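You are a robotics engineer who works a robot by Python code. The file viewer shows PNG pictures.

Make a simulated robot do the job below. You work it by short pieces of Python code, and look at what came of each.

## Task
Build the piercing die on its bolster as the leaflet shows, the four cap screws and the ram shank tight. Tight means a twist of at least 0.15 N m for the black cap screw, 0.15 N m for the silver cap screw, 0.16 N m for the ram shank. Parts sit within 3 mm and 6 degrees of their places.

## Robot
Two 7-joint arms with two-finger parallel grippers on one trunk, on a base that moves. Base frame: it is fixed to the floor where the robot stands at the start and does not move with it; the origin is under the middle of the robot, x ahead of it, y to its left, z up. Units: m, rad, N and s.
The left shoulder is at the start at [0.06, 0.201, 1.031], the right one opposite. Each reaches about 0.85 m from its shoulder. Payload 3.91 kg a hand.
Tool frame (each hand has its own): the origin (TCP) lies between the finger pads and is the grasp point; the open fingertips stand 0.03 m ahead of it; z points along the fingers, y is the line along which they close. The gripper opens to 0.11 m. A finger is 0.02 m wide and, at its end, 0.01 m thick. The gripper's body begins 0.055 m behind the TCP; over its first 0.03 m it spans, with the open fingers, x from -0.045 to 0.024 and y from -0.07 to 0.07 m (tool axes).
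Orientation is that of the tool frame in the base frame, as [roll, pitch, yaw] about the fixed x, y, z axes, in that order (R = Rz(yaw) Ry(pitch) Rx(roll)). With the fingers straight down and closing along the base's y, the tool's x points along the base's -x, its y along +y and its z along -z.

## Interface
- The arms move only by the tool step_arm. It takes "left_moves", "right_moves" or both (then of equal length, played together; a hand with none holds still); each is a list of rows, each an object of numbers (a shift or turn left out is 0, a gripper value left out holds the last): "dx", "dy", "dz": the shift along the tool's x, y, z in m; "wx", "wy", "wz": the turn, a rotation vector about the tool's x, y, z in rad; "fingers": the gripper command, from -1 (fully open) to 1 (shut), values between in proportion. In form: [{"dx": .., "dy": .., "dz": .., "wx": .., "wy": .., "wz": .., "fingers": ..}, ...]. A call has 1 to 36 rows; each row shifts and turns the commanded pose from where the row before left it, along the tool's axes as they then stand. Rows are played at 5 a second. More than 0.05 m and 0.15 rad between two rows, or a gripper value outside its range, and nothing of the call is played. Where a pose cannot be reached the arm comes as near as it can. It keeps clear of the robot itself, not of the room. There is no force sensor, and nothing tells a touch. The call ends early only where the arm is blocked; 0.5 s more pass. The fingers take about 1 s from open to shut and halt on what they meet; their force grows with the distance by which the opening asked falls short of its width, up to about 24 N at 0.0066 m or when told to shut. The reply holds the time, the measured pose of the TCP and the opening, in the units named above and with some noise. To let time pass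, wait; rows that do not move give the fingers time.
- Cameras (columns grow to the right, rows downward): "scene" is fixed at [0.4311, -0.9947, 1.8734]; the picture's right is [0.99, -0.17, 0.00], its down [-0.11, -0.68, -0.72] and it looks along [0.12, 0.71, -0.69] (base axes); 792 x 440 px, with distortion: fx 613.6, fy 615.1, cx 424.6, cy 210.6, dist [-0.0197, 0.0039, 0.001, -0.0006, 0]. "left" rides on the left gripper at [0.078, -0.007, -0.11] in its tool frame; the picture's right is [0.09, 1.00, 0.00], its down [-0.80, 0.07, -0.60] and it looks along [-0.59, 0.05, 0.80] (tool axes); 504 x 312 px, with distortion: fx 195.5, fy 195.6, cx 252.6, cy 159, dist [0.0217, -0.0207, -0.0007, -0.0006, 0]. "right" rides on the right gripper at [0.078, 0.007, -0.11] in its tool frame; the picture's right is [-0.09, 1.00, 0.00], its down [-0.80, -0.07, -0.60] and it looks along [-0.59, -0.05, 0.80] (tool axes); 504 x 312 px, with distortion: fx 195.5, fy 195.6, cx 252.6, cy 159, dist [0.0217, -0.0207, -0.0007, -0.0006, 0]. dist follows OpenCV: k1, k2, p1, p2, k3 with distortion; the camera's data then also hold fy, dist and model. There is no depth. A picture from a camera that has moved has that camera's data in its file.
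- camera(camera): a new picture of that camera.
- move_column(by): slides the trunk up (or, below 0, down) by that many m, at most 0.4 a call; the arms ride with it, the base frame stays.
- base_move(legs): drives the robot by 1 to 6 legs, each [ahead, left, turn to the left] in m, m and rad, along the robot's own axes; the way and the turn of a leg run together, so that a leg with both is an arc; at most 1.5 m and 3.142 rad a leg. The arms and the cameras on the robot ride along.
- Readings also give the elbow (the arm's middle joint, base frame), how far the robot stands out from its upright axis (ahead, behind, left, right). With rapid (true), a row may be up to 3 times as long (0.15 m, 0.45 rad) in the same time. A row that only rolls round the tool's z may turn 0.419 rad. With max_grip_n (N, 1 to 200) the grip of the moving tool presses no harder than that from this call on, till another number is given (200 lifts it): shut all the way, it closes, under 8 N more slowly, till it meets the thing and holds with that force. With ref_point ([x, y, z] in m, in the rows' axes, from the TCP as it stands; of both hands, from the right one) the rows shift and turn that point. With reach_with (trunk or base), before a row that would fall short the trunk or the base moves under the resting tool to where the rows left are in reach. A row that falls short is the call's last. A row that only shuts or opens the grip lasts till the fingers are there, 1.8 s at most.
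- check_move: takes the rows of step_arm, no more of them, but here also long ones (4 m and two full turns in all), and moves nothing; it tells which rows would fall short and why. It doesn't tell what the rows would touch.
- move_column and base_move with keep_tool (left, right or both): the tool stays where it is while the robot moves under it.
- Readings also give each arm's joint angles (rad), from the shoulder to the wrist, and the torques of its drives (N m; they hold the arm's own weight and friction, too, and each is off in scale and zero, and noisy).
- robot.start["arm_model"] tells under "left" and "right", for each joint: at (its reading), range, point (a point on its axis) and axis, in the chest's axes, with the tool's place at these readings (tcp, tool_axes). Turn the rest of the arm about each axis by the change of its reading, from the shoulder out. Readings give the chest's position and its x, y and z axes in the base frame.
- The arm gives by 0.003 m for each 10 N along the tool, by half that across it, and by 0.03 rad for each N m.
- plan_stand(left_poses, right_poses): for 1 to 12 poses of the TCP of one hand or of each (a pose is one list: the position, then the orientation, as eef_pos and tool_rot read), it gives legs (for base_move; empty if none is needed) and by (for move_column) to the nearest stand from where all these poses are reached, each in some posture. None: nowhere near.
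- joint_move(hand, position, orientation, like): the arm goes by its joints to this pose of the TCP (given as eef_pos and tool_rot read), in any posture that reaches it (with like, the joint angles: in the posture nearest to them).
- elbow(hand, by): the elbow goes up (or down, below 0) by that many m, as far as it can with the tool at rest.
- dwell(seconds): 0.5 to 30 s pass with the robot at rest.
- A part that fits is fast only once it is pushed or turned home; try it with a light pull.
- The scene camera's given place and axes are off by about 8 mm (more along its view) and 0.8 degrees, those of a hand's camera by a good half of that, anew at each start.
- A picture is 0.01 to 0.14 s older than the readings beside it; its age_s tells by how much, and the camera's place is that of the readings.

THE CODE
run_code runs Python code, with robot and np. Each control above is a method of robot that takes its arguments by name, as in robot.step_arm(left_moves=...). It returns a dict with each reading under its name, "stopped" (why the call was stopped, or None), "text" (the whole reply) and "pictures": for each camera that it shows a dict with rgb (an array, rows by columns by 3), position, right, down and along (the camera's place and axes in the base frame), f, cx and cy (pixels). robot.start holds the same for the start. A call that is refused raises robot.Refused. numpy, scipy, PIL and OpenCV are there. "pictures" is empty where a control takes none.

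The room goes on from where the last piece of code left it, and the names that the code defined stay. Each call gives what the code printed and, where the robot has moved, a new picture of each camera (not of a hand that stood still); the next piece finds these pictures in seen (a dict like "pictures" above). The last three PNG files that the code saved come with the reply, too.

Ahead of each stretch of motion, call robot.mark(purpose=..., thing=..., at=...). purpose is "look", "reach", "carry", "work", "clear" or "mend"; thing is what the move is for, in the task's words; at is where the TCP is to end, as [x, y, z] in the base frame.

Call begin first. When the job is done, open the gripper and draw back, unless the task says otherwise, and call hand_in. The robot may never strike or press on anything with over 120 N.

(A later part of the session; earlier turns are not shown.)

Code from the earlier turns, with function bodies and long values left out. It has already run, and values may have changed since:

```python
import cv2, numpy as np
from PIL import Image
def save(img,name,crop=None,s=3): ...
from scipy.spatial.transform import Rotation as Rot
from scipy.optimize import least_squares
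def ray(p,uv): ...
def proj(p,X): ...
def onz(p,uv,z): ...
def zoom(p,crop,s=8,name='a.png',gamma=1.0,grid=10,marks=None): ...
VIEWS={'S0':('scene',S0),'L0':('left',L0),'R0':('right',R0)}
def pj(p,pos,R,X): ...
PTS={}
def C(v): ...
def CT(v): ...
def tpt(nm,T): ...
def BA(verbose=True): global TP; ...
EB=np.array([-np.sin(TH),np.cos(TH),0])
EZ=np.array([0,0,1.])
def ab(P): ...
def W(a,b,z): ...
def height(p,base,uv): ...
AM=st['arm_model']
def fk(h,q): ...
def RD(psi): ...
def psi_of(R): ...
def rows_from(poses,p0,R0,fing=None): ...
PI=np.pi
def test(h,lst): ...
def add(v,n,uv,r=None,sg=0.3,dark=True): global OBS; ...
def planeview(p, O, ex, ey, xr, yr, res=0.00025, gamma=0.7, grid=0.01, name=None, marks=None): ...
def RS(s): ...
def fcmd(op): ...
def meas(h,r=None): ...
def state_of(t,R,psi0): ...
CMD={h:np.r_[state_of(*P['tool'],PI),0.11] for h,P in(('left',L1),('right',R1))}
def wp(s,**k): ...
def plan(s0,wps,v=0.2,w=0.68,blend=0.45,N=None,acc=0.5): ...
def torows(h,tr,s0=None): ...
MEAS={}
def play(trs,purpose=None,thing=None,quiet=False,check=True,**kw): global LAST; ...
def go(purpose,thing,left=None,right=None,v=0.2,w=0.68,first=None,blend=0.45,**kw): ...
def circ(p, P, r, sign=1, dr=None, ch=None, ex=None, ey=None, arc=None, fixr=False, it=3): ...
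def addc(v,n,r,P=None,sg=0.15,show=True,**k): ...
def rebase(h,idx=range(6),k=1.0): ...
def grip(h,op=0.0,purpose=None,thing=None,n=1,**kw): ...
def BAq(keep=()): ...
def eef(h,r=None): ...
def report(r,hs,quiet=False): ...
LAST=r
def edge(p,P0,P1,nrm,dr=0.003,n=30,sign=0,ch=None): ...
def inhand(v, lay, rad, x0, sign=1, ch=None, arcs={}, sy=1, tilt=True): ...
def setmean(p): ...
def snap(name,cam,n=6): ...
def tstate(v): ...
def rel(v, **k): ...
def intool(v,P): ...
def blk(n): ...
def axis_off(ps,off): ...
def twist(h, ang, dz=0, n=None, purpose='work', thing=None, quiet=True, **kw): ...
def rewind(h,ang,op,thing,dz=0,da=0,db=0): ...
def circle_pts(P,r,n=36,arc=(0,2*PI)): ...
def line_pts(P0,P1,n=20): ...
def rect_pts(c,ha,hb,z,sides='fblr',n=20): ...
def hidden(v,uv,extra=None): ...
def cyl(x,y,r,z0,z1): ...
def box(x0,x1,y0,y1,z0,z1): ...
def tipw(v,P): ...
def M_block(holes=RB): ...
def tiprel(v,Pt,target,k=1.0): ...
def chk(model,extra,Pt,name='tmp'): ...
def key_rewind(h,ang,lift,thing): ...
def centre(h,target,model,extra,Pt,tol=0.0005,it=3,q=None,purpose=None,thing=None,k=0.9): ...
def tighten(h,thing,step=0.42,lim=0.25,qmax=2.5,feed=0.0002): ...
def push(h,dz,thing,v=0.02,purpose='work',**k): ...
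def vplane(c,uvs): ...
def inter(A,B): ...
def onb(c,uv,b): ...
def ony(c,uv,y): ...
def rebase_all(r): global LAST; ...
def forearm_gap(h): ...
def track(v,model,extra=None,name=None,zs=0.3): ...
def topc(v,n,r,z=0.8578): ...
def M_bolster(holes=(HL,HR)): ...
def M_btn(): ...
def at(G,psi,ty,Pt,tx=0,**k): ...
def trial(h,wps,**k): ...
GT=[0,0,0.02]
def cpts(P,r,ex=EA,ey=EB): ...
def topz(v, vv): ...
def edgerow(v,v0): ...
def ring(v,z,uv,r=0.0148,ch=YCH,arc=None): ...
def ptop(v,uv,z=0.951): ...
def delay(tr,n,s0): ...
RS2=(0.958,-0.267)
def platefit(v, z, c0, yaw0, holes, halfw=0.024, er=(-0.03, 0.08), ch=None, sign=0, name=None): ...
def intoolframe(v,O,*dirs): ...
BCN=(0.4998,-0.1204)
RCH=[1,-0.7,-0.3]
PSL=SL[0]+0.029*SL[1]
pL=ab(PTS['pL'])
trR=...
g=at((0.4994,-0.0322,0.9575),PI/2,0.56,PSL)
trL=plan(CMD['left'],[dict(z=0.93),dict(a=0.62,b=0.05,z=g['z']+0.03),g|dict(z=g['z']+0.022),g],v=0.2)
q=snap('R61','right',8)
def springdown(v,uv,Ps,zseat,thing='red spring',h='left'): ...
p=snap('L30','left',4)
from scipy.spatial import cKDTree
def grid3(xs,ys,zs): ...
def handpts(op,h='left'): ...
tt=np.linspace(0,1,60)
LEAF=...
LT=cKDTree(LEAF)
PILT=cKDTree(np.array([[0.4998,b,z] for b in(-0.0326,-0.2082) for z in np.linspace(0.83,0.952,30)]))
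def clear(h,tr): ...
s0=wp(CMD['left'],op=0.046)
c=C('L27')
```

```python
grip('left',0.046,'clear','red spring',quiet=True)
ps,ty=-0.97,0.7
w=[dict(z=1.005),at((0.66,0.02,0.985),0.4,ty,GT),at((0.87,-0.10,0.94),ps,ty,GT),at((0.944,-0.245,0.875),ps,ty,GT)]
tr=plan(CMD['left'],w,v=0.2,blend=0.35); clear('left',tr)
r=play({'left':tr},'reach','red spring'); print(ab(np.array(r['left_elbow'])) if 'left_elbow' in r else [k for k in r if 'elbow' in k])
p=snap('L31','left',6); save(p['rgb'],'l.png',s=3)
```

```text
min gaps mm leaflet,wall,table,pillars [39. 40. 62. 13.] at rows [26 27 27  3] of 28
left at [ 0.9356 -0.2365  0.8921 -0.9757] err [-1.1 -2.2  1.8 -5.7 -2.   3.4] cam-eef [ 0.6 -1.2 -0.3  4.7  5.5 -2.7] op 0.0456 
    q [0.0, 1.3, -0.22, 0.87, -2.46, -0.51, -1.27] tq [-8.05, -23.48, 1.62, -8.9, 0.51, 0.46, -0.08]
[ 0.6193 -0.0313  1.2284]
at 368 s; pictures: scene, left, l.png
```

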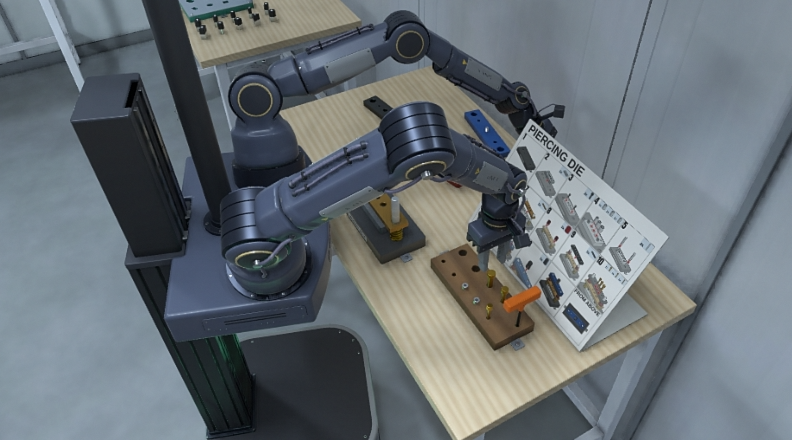

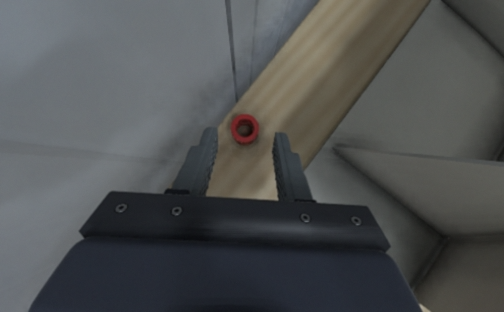

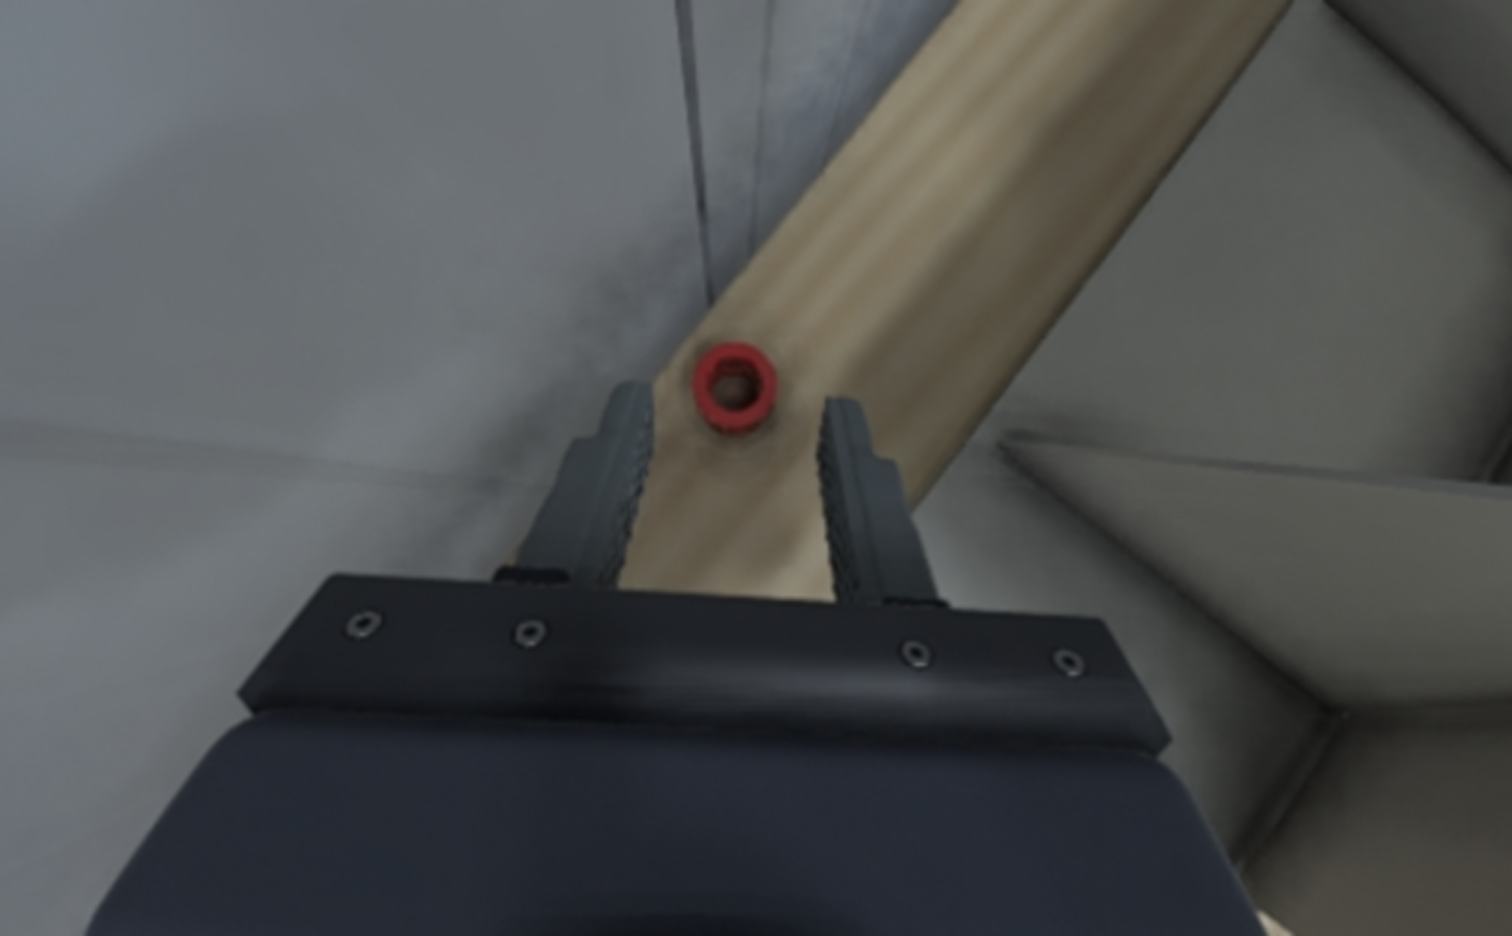

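```python
c=C('L31'); Q=onz(c,np.array([245.,129.]),0.8275); Qo,ro,e=circ(c,Q,0.0148,-1,ch=RCH); r2=ab(Qo); print(r2,ro,e)
cs=C('S14') if 'S14' in VIEWS else None
def hline(c,uv):
    d=ab(ray(c,np.array(uv,float))); return ab(c['position'])[:2],d[:2]
p0,d0=hline(c,(227.7,1)); p1,d1=hline(cs,(627.5,80))
t=np.linalg.solve(np.c_[d0,-d1],p1-p0); seam=p0+t[0]*d0; print('seam',seam)
wl=rel('L31',**at((r2[0],r2[1],0.8275-0.0095),ps,ty,GT))|dict(op=0.044)
tr=plan(CMD['left'],[wl|dict(z=wl['z']+0.025,a=wl['a']-0.003,b=wl['b']+0.004),wl],v=0.09); clear('left',tr)
if seam[0]>1.008:
    play({'left':tr},'reach','red spring')
    p=snap('L32','left',6); zoom(p,(190,100,310,200),8,'l.png',0.8)
```

```text
[ 0.9593 -0.2676  0.8275] 0.014891276475240045 0.00014455187856083783
seam [ 1.018  -0.3219]
min gaps mm leaflet,wall,table,pillars [ 42.  24.   4. 309.] at rows [0 6 6 0] of 7
left at [ 0.9524 -0.256   0.8317 -0.9657] err [-0.4 -1.8  0.   1.  -5.2  0.6] cam-eef [-0.6 -1.5  1.7  4.8  3.  -2. ] op 0.0437 
    q [0.02, 1.53, -0.3, 0.59, -2.41, -0.57, -1.21] tq [-8.45, -25.17, 1.06, -9.04, 0.55, 0.5, -0.11]
at 370 s; pictures: scene, left, l.png
```

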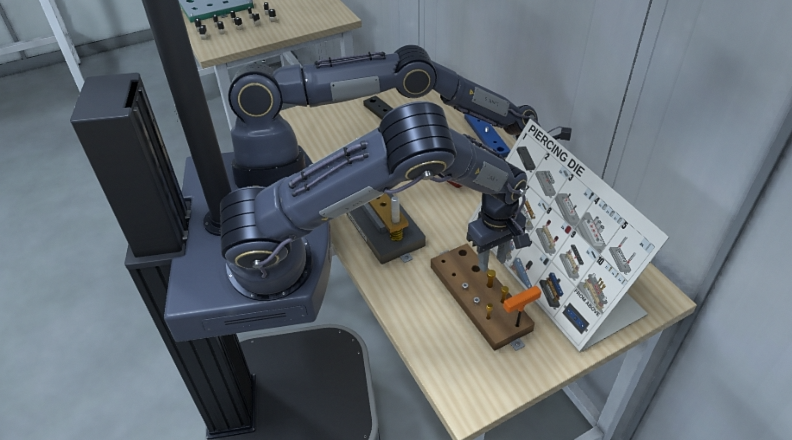

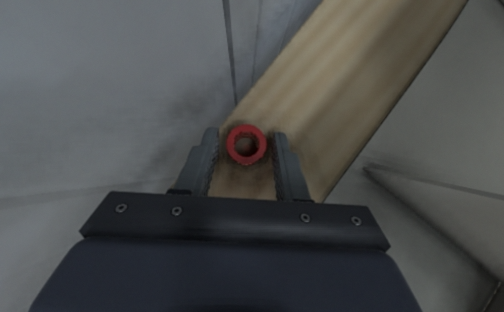

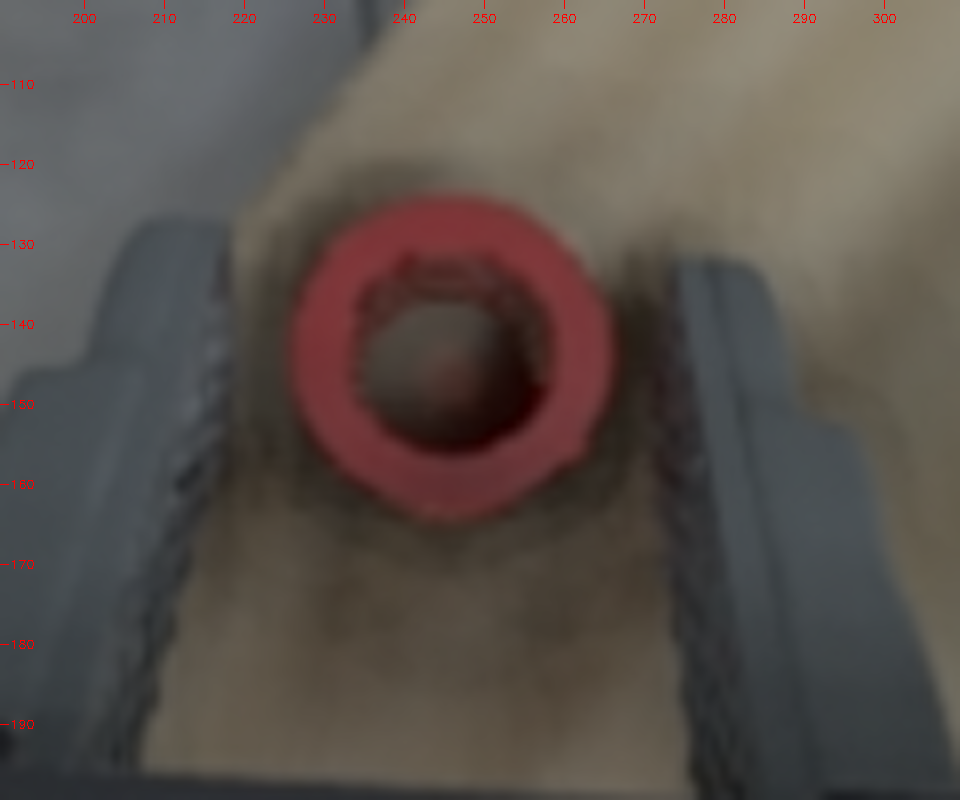

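```python
grip('left',0.0,'reach','red spring')
q=snap('L33','left',6); SL=ring('L33',0.8275,(245,144),ch=RCH); PSL=SL[0]+0.029*SL[1]
for pe in(-0.97,-1.3,-0.5):
    g=at((0.5000,-0.2080,0.9575),pe,ty,PSL)
    w=[dict(dz=0.035),at((0.88,-0.12,0.93),ps,ty,PSL),at((0.70,-0.08,0.975),ps,ty,PSL),g|dict(z=g['z']+0.022),g,g|dict(z=g['z']-0.078)]
    tr=plan(CMD['left'],w,v=0.2,blend=0.4); clear('left',tr); print(pe,trial('left',w)[:300])
```

```text
left at [ 0.9521 -0.255   0.8321 -0.9647] err [-0.7 -0.9  0.4  2.   1.8  2.7] cam-eef [-0.9 -1.2  1.7 -0.4  1.1  0.7] op 0.0291 
    q [0.02, 1.52, -0.3, 0.61, -2.4, -0.56, -1.23] tq [-8.9, -24.8, 0.56, -9.83, 0.44, 0.28, 0.0]
L33 [ 0.9594 -0.2665  0.8275] r 14.94 e 0.09 tool [ 6.7 -0.2 12.8] down [-0.6454  0.0007  0.7638]
min gaps mm leaflet,wall,table,pillars [46. 24. 12. -7.] at rows [ 2  0  0 20] of 21
-0.97 every row is in reach
min gaps mm leaflet,wall,table,pillars [46. 24. 12. -7.] at rows [ 2  0  0 20] of 21
-1.3 every row is in reach
min gaps mm leaflet,wall,table,pillars [47. 24. 11. -7.] at rows [ 2  0  0 21] of 22
-0.5 every row is in reach
at 371 s; pictures: scene, left
```

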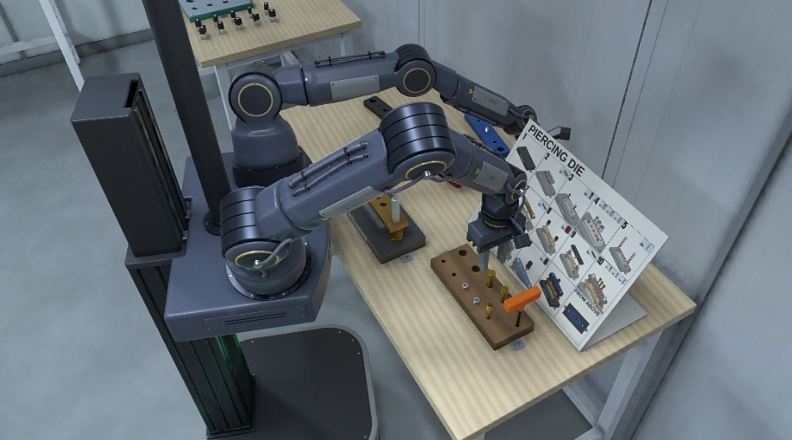

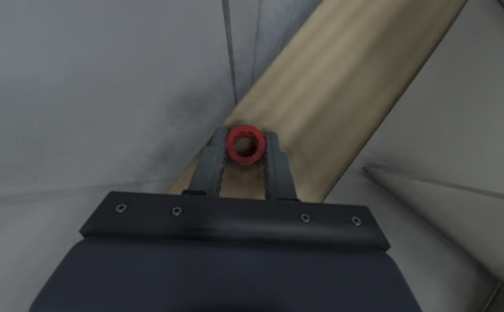

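```python
def clearop(h,tr,op): t=tr.copy(); t[:,6]=op; return clear(h,t)
g=at((0.5000,-0.2080,0.9575),ps,ty,PSL)
w=[dict(dz=0.035),at((0.88,-0.12,0.93),ps,ty,PSL),at((0.70,-0.08,0.975),ps,ty,PSL),g|dict(z=g['z']+0.022),g]
o=clearop('left',plan(CMD['left'],w+[g|dict(z=g['z']-0.078)],v=0.2,blend=0.4),0.029)
if o[:,3].min()>0.004:
    play({'left':plan(CMD['left'],w,v=0.2,blend=0.4)},'carry','red spring')
    p=snap('L34','left',8); print(ab(tipw('L34',PSL)))
    c=C('L34'); zoom(p,(210,108,285,183),12,'l.png',0.8,marks=[proj(c,cpts(tipw('L34',PSL),0.0102))])
```

```text
min gaps mm leaflet,wall,table,pillars [46. 24. 12.  5.] at rows [ 2  0  0 20] of 21
left at [ 0.4903 -0.1991  0.9951 -0.9737] err [-2.  -2.1  3.1 -3.7  1.   6.3] cam-eef [ 0.7 -1.1  0.3 -0.4  2.4 -3. ] op 0.0291 
    q [0.38, 0.9, 1.01, 2.61, -2.28, 1.01, -1.4] tq [-4.49, -11.34, 3.73, -2.28, -0.81, 0.34, -0.09]
[ 0.4985 -0.2106  0.9608]
at 377 s; pictures: scene, left, l.png
```

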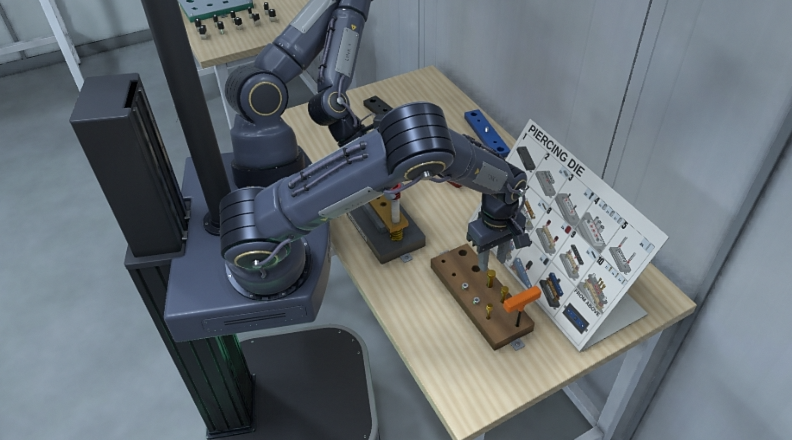

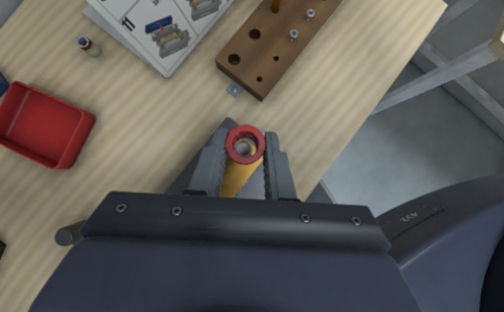

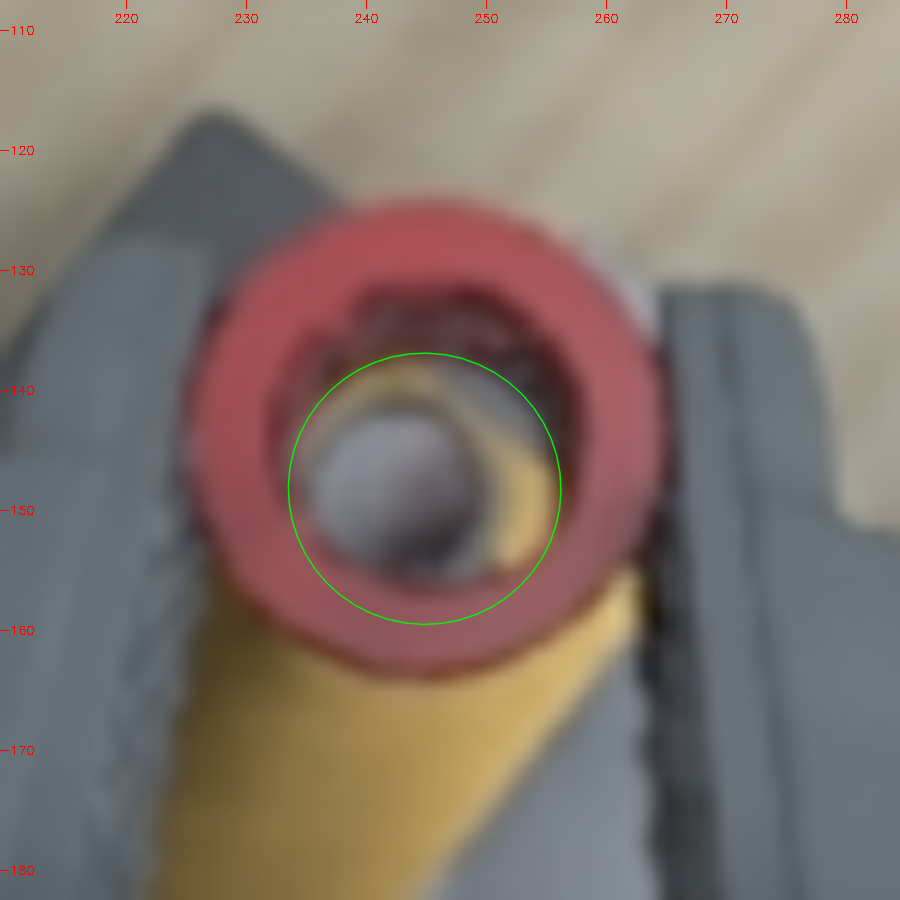

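```python
springdown('L34',(242.5,148.7),PSL,0.8805)
p=snap('L35','left',4); print(ab(tipw('L35',PSL)), LAST['left_joint angles'])
```

```text
top [ 0.5006 -0.2097  0.951 ] off [ 2.1209  0.9118 -9.8112]
-0.023499999999999965 [-3.47, -12.14, 3.73, -1.48, -0.86, 0.4, -0.14]
moved -56.3 of -58.3 pos [ 0.4944 -0.1965  0.9153] err [ 0.3 -0.2  2.6 -3.7  3.   5.4] op 0.0291 tq [-3.27, -11.59, 1.98, 1.57, 0.06, 0.36, -0.01]
[ 0.5028 -0.2085  0.8814] [0.431, 1.236, 0.709, 2.56, -2.717, 1.166, -1.368]
at 380 s; pictures: scene, left
```

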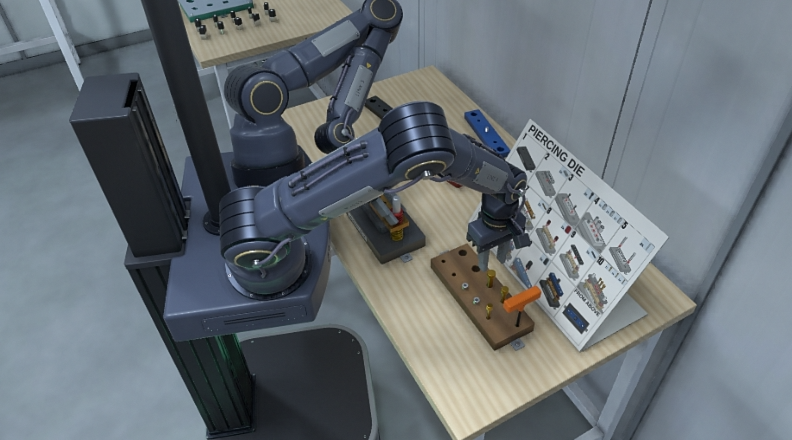

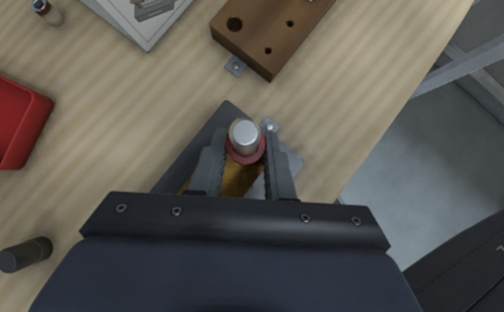

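```python
kc=(ab(PTS['blkL'])+ab(PTS['blkR']))/2; d=ab(PTS['blkL'])-ab(PTS['blkR']); ky=np.arctan2(-d[0],d[1]); print(kc,ky)
uc=(ab(PTS['bluL'])+ab(PTS['bluR']))/2; d=ab(PTS['bluL'])-ab(PTS['bluR']); uy=np.arctan2(-d[0],d[1]); print(uc,uy)
def trial2(h,wps,n=36,**k):
    tr=plan(CMD[h],wps,**k)
    if len(tr)>n: tr=tr[np.linspace(0,len(tr)-1,n).round().astype(int)]
    t=robot.check_move(**{h+'_moves':torows(h,tr)})['text']; return t
V=dict(ty=0,tx=0)
for p0,p1 in((-PI/2,PI/2),(PI/2,-PI/2),(PI/2,1.5*PI)):
    pm=(-0.97+p0+ky)/2
    w=[dict(z=1.01),dict(a=0.62,b=-0.02,z=1.03,psi=pm,ty=0.3),dict(a=kc[0],b=kc[1],z=0.92,psi=p0+ky,**V),dict(z=0.832)]
    print(p0,p1,trial2('left',w)[:300])
    w+=[dict(z=0.95),dict(a=0.66,b=0.12,z=1.02,psi=(p0+p1)/2),dict(a=0.5,b=-0.12,z=1.02,psi=p1),dict(z=0.94)]
    print('    ',trial2('left',w)[:300])
print([ (j['range']) for j in robot.start['arm_model']['left']['joints']] if 'joints' in robot.start['arm_model']['left'] else robot.start['arm_model']['left'])
```

```text
[0.7222 0.2501 0.8142] 0.1529745550877266
[0.924  0.0393 0.8168] -0.15217787109515746
-1.5707963267948966 1.5707963267948966 every row is in reach
     every row is in reach
1.5707963267948966 -1.5707963267948966 every row is in reach
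     every row is in reach
1.5707963267948966 4.71238898038469 every row is in reach
     every row is in reach
{'at': [0.18588, 0.17645, -0.05498, 1.4563, -0.33318, 1.43047, -0.20577], 'range': [[-2.25147, 2.25147], [-1.46608, 2.05949], [-2.56563, 2.56563], [0.03491, 2.6529], [-2.86234, 2.86234], [-2.00713, 2.00713], [-3.00197, 3.00197]], 'point': [[0.0587, 0.1455, -0.1508], [0.0585, 0.2006, 0.0005], [0.0758, 0.2378, 0.0932], [0.1163, 0.3247, 0.3095], [0.2131, 0.3449, 0.2957], [0.4188, 0.3879, 0.2665], [0.419, 0.388, 0.1965]], 'axis': [[-0.0014, 0.3421, 0.9397], [-0.1844, 0.9235, -0.3365], [-0.1711, -0.3673, -0.9142], [-0.2373, 0.916, -0.3236], [-0.9696, -0.2025, 0.1378], [-0.2044, 0.9789, 0.0004], [-0.0019, -0.0008, 1.0]], 'slides': [False, False, False, False, False, False, False], 'tcp': [0.4192, 0.3881, 0.0615], 'tool_axes': [[-1.0, 0.0, -0.0019], [-0.0001, 1.0, 0.0008], [0.0019, 0.0008, -1.0]]}
at 380 s; pictures: scene
```

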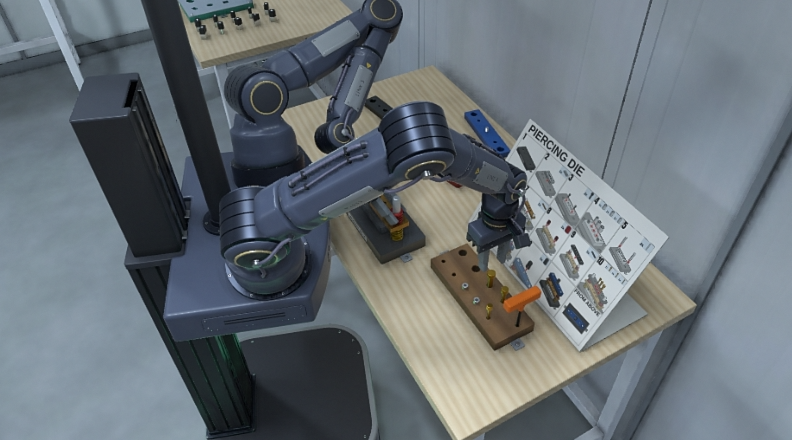

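```python
def simik(h,tr,q0=None,pr=6):
    q=np.array(LAST[h+'_joint angles'] if q0 is None else q0,float); cp=np.array(LAST['chest position']); ca=np.array(LAST['chest axes']).reshape(3,3).T
    lo,hi=np.array(AM[h]['range']).T; out=[]
    for s in tr:
        T=W(*s[:3]);Rt=RS(s); qp=q.copy()
        def f(x):
            t,R,_=fk(h,x); return np.r_[(cp+ca@t-T)*100,Rot.from_matrix(ca@R@Rt.T).as_rotvec()*30,(x-qp)*0.1,0.02*((x-(lo+hi)/2)/(hi-lo)*2)**3]
        r=least_squares(f,np.clip(q,lo+1e-3,hi-1e-3),bounds=(lo,hi)); q=r.x; out.append(np.r_[q,np.linalg.norm(r.fun[:3])*10])
    out=np.array(out); print(out[np.unique(np.r_[0:len(out):pr,len(out)-1])].round(2)); return out
for p0,p1 in((-PI/2,PI/2),(PI/2,1.5*PI)):
    pm=(-0.97+p0+ky)/2
    w=[dict(z=1.01),dict(a=0.62,b=-0.02,z=1.03,psi=pm,ty=0.3),dict(a=kc[0],b=kc[1],z=0.92,psi=p0+ky,**V),dict(z=0.832)]
    tr=plan(CMD['left'],w); o=simik('left',tr)
    w=[dict(z=0.95),dict(a=0.66,b=0.12,z=1.02,psi=(p0+p1)/2),dict(a=0.5,b=-0.12,z=1.02,psi=p1),dict(z=0.94)]
    simik('left',plan(tr[-1],w),o[-1,:7]); print()
```

```text
[[ 0.43  1.21  0.73  2.57 -2.69  1.15 -1.37  0.  ]
 [ 1.17  0.57  1.35  2.37 -1.19  0.64 -2.93  0.01]
 [ 0.01  0.49 -0.72  1.89 -2.85 -0.67 -1.83  0.  ]
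 [ 0.43  0.92 -0.63  1.48 -2.72 -0.62 -2.18  0.  ]
 [ 0.43  0.94 -0.63  1.47 -2.7  -0.61 -2.19  0.  ]]
[[ 0.42  0.93 -0.64  1.48 -2.69 -0.62 -2.2   0.  ]
 [-0.02  0.69 -1.02  1.68 -2.67 -0.82 -1.69  0.  ]
 [-0.47  0.77 -1.4   1.9  -2.48 -0.9  -0.94  0.  ]
 [-0.95  1.02 -1.65  2.17 -2.23 -1.01 -0.15  0.  ]
 [-1.41  1.35 -1.69  2.3  -2.04 -1.24  0.9   0.  ]
 [-1.39  1.5  -1.4   2.34 -1.72 -1.13  1.02  0.  ]]

[[ 0.43  1.21  0.73  2.57 -2.69  1.15 -1.37  0.  ]
 [ 0.53  0.63  1.13  2.54 -1.82  1.   -1.35  0.  ]
 [ 0.82  0.48  1.1   2.29 -1.35  1.04 -1.37  0.  ]
 [ 1.11  0.56  0.92  2.   -1.2   1.   -1.3   0.  ]
 [ 1.28  0.82  0.78  1.53 -1.04  0.97 -1.21  0.  ]
 [ 1.25  0.97  0.7   1.48 -1.13  0.88 -1.18  0.  ]]
[[ 1.25  0.95  0.7   1.48 -1.12  0.89 -1.18  0.  ]
 [ 1.23  0.59  0.78  1.68 -0.86  0.99 -0.71  0.  ]
 [ 1.05  0.38  0.69  1.9  -0.72  0.93  0.21  0.  ]
 [ 0.73  0.26  0.63  2.17 -0.7   0.85  1.36  0.  ]
 [ 0.19  0.35  0.59  2.3  -0.73  0.83  2.71  0.  ]
 [-0.38  0.61 -0.05  2.34 -0.8   0.42  3.    0.  ]]
at 380 s; pictures: none, as the robot has not moved
```

```python
grip('left',0.046,'clear','red spring',quiet=True)
w=[dict(z=1.012),dict(a=0.62,b=-0.02,z=1.03,psi=0.35,ty=0.3,op=0.06),dict(a=kc[0],b=kc[1]-0.002,z=0.895,psi=PI/2+ky,op=0.07,**V)]
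tr=plan(CMD['left'],w,v=0.2,blend=0.3); clear('left',tr)
play({'left':tr},'reach','punch holder plate')
p=snap('L36','left',6); c=C('L36')
KH=[(0.088,0.0103,(PI+0.3,2*PI-0.3)),(0.0538,0.004,None),(0.0246,0.007,None),(-0.0031,0.0055,None),(-0.0267,0.004,None),(-0.0538,0.004,None),(-0.088,0.0103,None)]
O,ex,ey=platefit('L36',0.8145,kc[:2],ky,KH,er=(-0.08,0.08),name='l.png',sign=1); print(tstate('L36'))
```

```text
min gaps mm leaflet,wall,table,pillars [183. 228.  66.  12.] at rows [ 0 26 26  2] of 27
left at [0.7235 0.2485 0.8962 1.7173] err [ 1.3  0.3  1.2 -6.5 -4.  -0.6] cam-eef [ 0.3 -1.9  0.2  1.8  4.4  0.9] op 0.07 
    q [1.26, 0.82, 0.75, 1.53, -1.02, 0.96, -1.22] tq [-3.59, -20.06, 5.16, -4.3, 0.02, 0.08, -0.01]
  hole 0.088 d -0.86 -1.0 r 10.30 e 0.20
  hole 0.0538 d -0.34 0.0 r 3.83 e 0.10
  hole 0.0246 d -0.08 0.8 r 6.88 e 0.33
  hole -0.0031 d -0.03 0.35 r 5.07 e 0.49
  hole -0.0267 d 0.28 -0.07 r 3.32 e 0.27
  hole -0.0538 d 0.21 0.03 r 2.92 e 0.26
  hole -0.088 d 0.59 1.08 r 10.87 e 0.92
  edges [[0.92, -0.48], [0.19, 2.37]]
L36 plate [0.7226 0.2509] yaw 0.1484
[ 0.7237  0.2475  0.8963  1.7182 -0.0018 -0.0001]
at 387 s; pictures: scene, left, l.png
```

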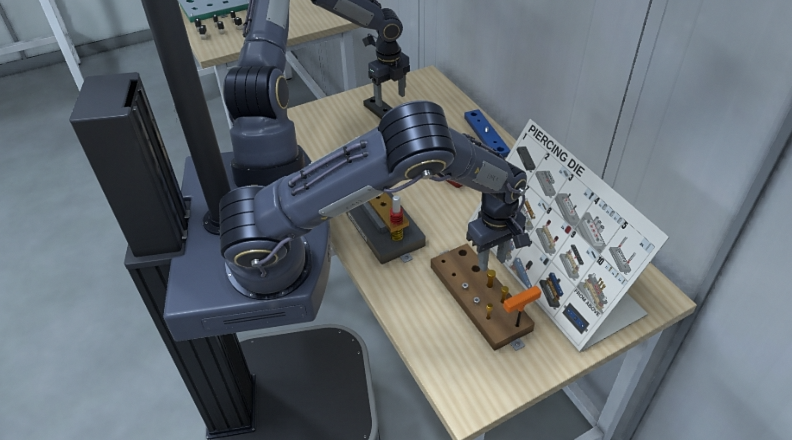

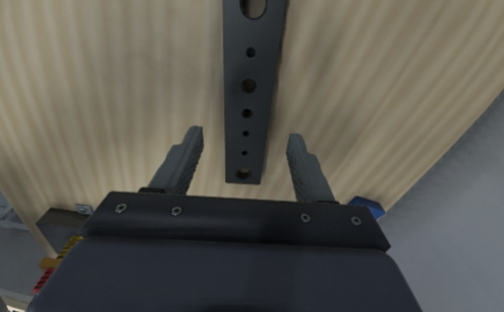

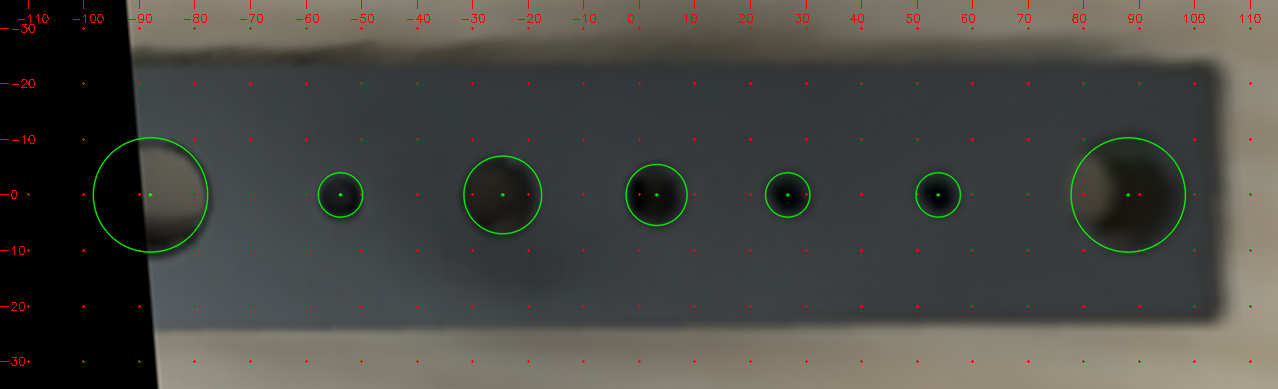

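```python
LO=W(0.835,-0.235,1.064); LX=-EB; LY=W(0.686-0.835,0,0.7985-1.064); LH=np.linalg.norm(LY); LY/=LH
def best(x,y,n=2):
    out=[]
    for v in VIEWS:
        try:
            c=C(v)
        except Exception: continue
        P=np.array([LO+(x+i*0.03)*LX+(y+j*0.03)*LY for i in(-1,1) for j in(-1,1)])
        if ((P-c['position'])@c['along']).min()<0.03: continue
        if (c['position']-LO)@np.cross(LY,LX)<0 and (c['position']-LO)@np.cross(LX,LY)<0: continue
        u=proj(c,P); H_,W_=c['f32'].shape[:2]
        if u.min()<0 or u[:,0].max()>W_ or u[:,1].max()>H_: continue
        if VIEWS[v][0]!='scene' and hidden(v,u).any(): continue
        if ab(c['position'])[0]>0.75: continue
        d1=u[2]-u[0]; d2=u[1]-u[0]; out.append((abs(d1[0]*d2[1]-d1[1]*d2[0]),v))
    return sorted(out)[::-1][:n]
ims=[]
for nm,x,y in((9,0.294,0.17),(10,0.378,0.17),(11,0.042,0.26),(14,0.294,0.26)):
    b=best(x,y); print(nm,b)
    ims.append(planeview(C(b[0][1]),LO,LX,LY,(x-0.0499,x+0.0499),(y-0.0549,y+0.0549),res=0.00016,gamma=0.8,grid=0))
hh=min(i.shape[0] for i in ims); ww=min(i.shape[1] for i in ims); ims=[i[:hh,:ww] for i in ims]
Image.fromarray(np.vstack([np.hstack(ims[:2]),np.hstack(ims[2:])])).save('l.png')
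```

```text
Traceback (most recent call last):
  File "code147", line 19, in <module>
    b=best(x,y); print(nm,b)
  File "code147", line 13, in best
    if VIEWS[v][0]!='scene' and hidden(v,u).any(): continue
                                ~~~~~~^^^^^
  File "code46", line 11, in hidden
    cam,p=VIEWS[v]; m=np.zeros((312,504),np.uint8); ct=CT(v); op=p['op']
                                                                 ~^^^^^^
KeyError: 'op'
at 387 s; pictures: none, as the robot has not moved
```

```python
for v in VIEWS:
    if VIEWS[v][0]!='scene': VIEWS[v][1].setdefault('op',0.05)
ims=[]
for nm,x,y in((9,0.294,0.17),(10,0.378,0.17),(11,0.042,0.26),(14,0.294,0.26)):
    b=best(x,y); print(nm,b)
    ims.append(planeview(C(b[0][1]),LO,LX,LY,(x-0.0499,x+0.0499),(y-0.0549,y+0.0549),res=0.00016,gamma=0.8,grid=0))
hh=min(i.shape[0] for i in ims); ww=min(i.shape[1] for i in ims); ims=[i[:hh,:ww] for i in ims]
Image.fromarray(np.vstack([np.hstack(ims[:2]),np.hstack(ims[2:])])).save('l.png')
```

```text
9 [(np.float64(3875.002438524668), 'R19'), (np.float64(706.6293290979643), 'S9')]
10 [(np.float64(798.9279475484576), 'S9'), (np.float64(798.9279475484576), 'S8')]
11 [(np.float64(4717.619356691637), 'R50'), (np.float64(2321.5439577227075), 'R53')]
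14 [(np.float64(646.4706797990414), 'S9'), (np.float64(646.4706797990414), 'S8')]
at 387 s; pictures: l.png
```

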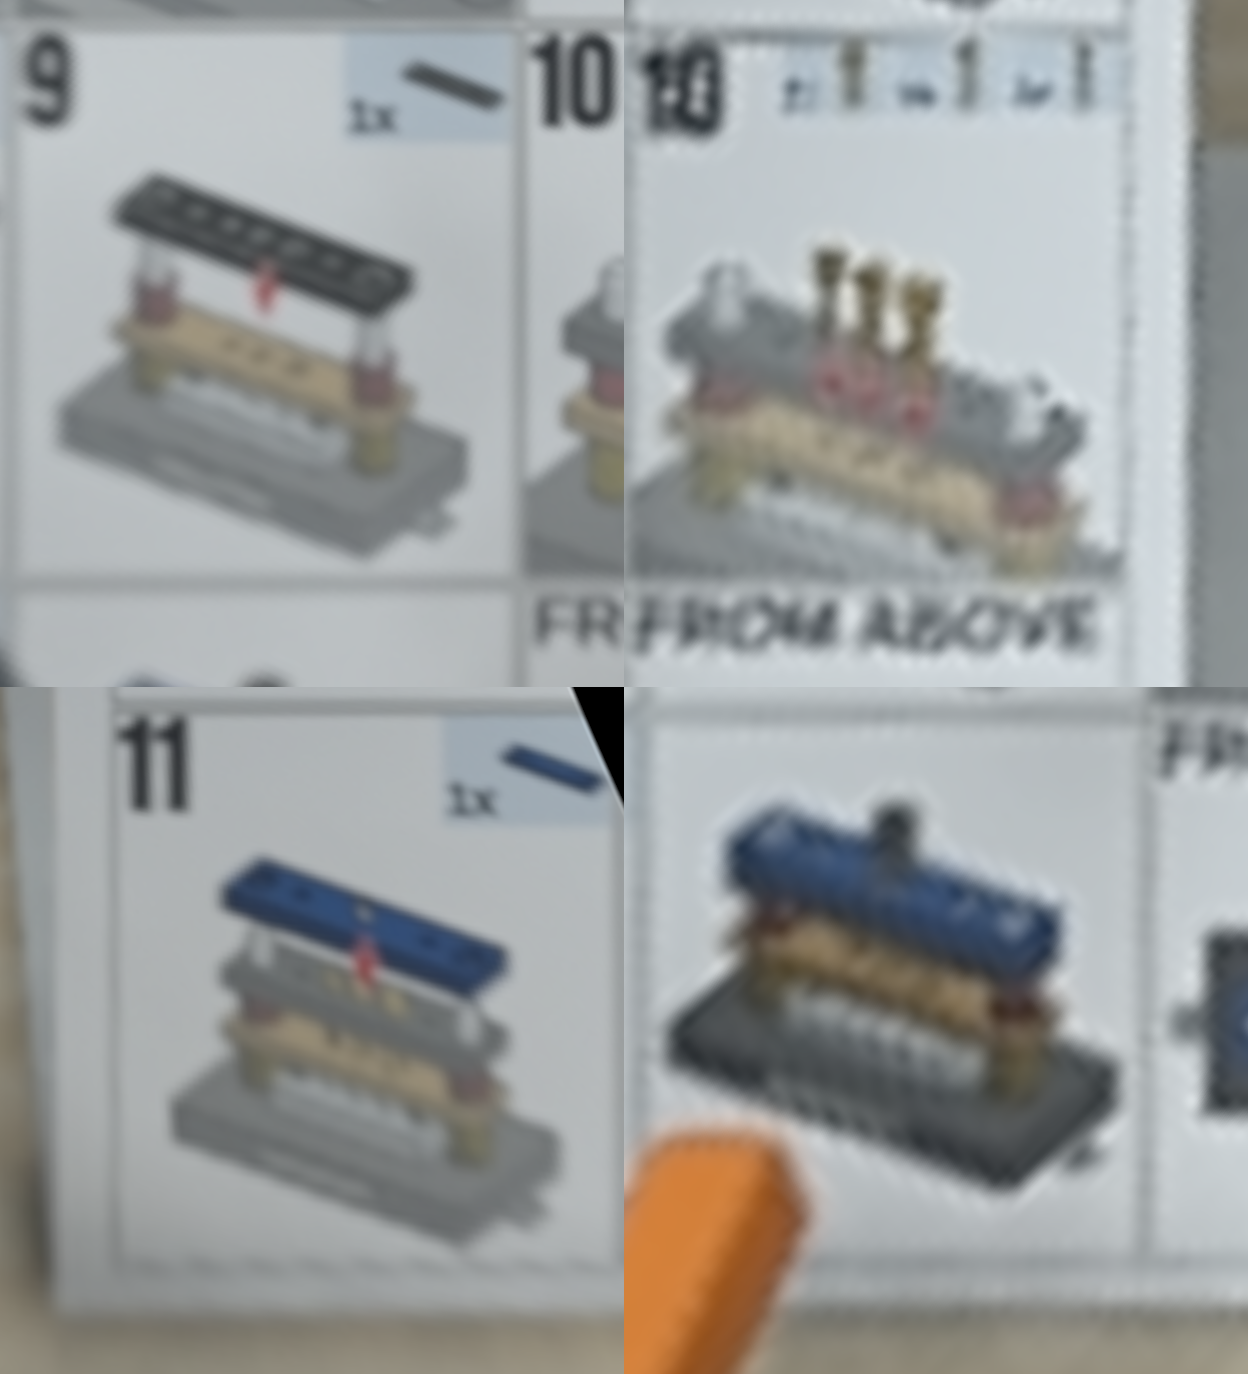

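```python
wl=rel('L36',a=0.7226,b=0.2507,z=0.8315,psi=PI/2+0.154,ty=0,tx=0)|dict(op=0.066)
go('reach','punch holder plate',left=[wl|dict(z=wl['z']+0.035),wl],v=0.12)
grip('left',0.0,'reach','punch holder plate')
p=snap('L37','left',6)
KH=[(0.0878,0.0103,(PI+0.3,2*PI-0.3)),(0.0538,0.0038,None),(0.0246,0.007,None),(-0.0031,0.0052,None),(-0.0267,0.0035,None)]
O,ex,ey=platefit('L37',0.8145,(0.7226,0.2507),0.154,KH,er=(0.012,0.08),name='l.png',sign=1); print(tstate('L37'))
KP=intoolframe('L37',O,ex,ey,EZ); print(KP)
```

```text
left at [0.723  0.2505 0.8305 1.7243] err [ 1.8 -0.9  0.3 -6.  -2.8 -0.7] cam-eef [-0.  -0.7  1.1  0.9  1.3  0.3] op 0.066 
    q [1.24, 0.95, 0.68, 1.48, -1.12, 0.87, -1.18] tq [-4.12, -20.43, 4.99, -3.62, 0.01, 0.01, 0.01]
left at [0.7231 0.2501 0.8306 1.7243] err [ 2.  -1.2  0.4 -6.  -2.8 -0.7] cam-eef [ 0.1 -0.7  1.1  1.1  1.3  0.4] op 0.0478 
    q [1.24, 0.95, 0.68, 1.48, -1.12, 0.87, -1.17] tq [-3.27, -19.81, 4.84, -1.85, 0.23, -0.36, 0.06]
  hole 0.0878 d -0.86 -1.0 r 10.30 e 0.15
  hole 0.0538 d -0.34 0.0 r 3.78 e 0.15
  hole 0.0246 d -0.05 0.86 r 6.49 e 0.38
  hole -0.0031 d -0.17 0.3 r 4.77 e 0.27
  hole -0.0267 d 0.24 -0.6 r 3.58 e 0.38
  edges [[0.11, -0.44], [0.35, 2.03]]
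L37 plate [0.7229 0.2504] yaw 0.1467
[ 0.7232  0.2497  0.8311  1.7249 -0.0004 -0.0004]
[array([ 0.0007, -0.0002,  0.0166]), array([-0.0074,  1.    ,  0.0004]), array([ 1.    ,  0.0074, -0.0004]), array([-0.0004,  0.0004, -1.    ])]
at 390 s; pictures: scene, left, l.png
```

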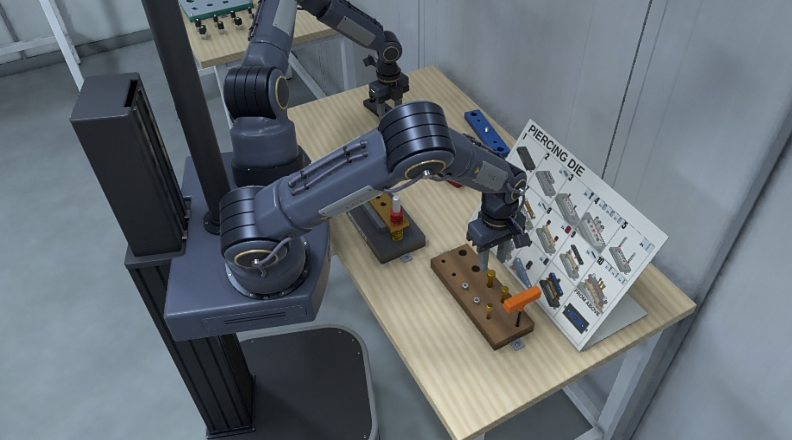

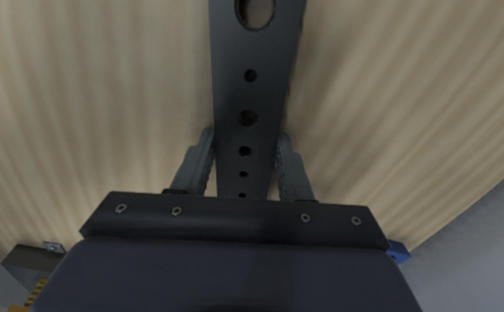

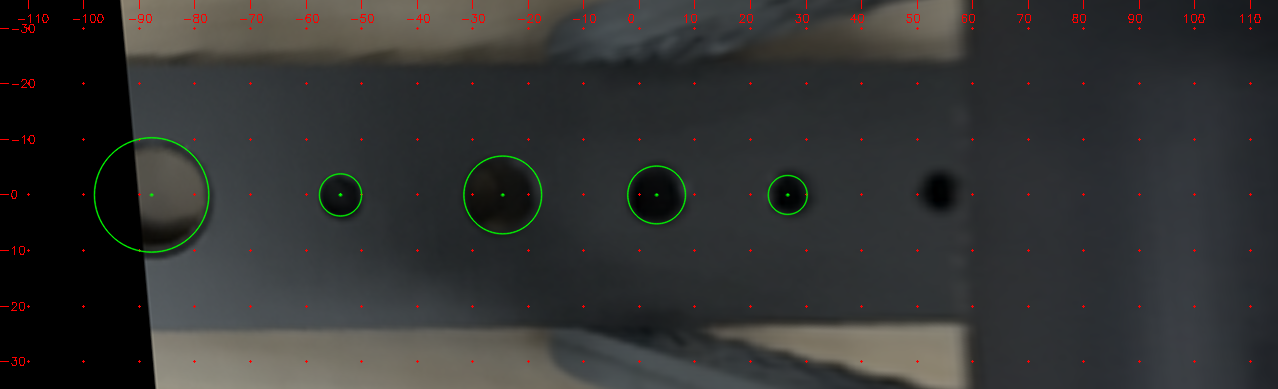

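```python
PK=np.array([0.0004,0,0.0326])
g=at((*BCN,0.964),1.5*PI,0,PK)
w=[dict(z=0.86),dict(z=0.96,psi=2.2,a=0.71,b=0.22),dict(a=0.61,b=0.03,z=1.015,psi=3.85),g|dict(z=1.015),g]
tr=plan(CMD['left'],w,v=0.17,blend=0.4); clearop('left',tr,0.048)
play({'left':tr},'carry','punch holder plate')
p=snap('L38','left',6); print(tstate('L38'),ab(tipw('L38',PK)))
Image.fromarray(np.hstack([zoom(VIEWS[v][1],(195,0,315,200),5,None,0.6) for v in('L37','L38')])).save('l.png')
p=snap('S17','scene',6); zoom(p,(335,120,435,250),8,'s.png',0.8)
```

```text
min gaps mm leaflet,wall,table,pillars [237. 228.   8.  29.] at rows [27  2  0 22] of 28
left at [ 0.4986 -0.1229  0.9968  4.7015] err [ -1.2  -2.9   0.2 -10.9  -1.   -1.6] cam-eef [-0.1  0.6  1.3  3.5  3.9 -1.8] op 0.0478 
    q [-0.06, 0.44, 0.41, 2.32, -0.78, 0.73, 3.01] tq [-4.31, -13.49, 3.69, -7.74, 0.15, 0.12, 0.04]
[ 0.4985 -0.1226  0.9974  4.7033  0.001  -0.0025] [ 0.4984 -0.123   0.9648]
at 396 s; pictures: scene, left, l.png, s.png
```

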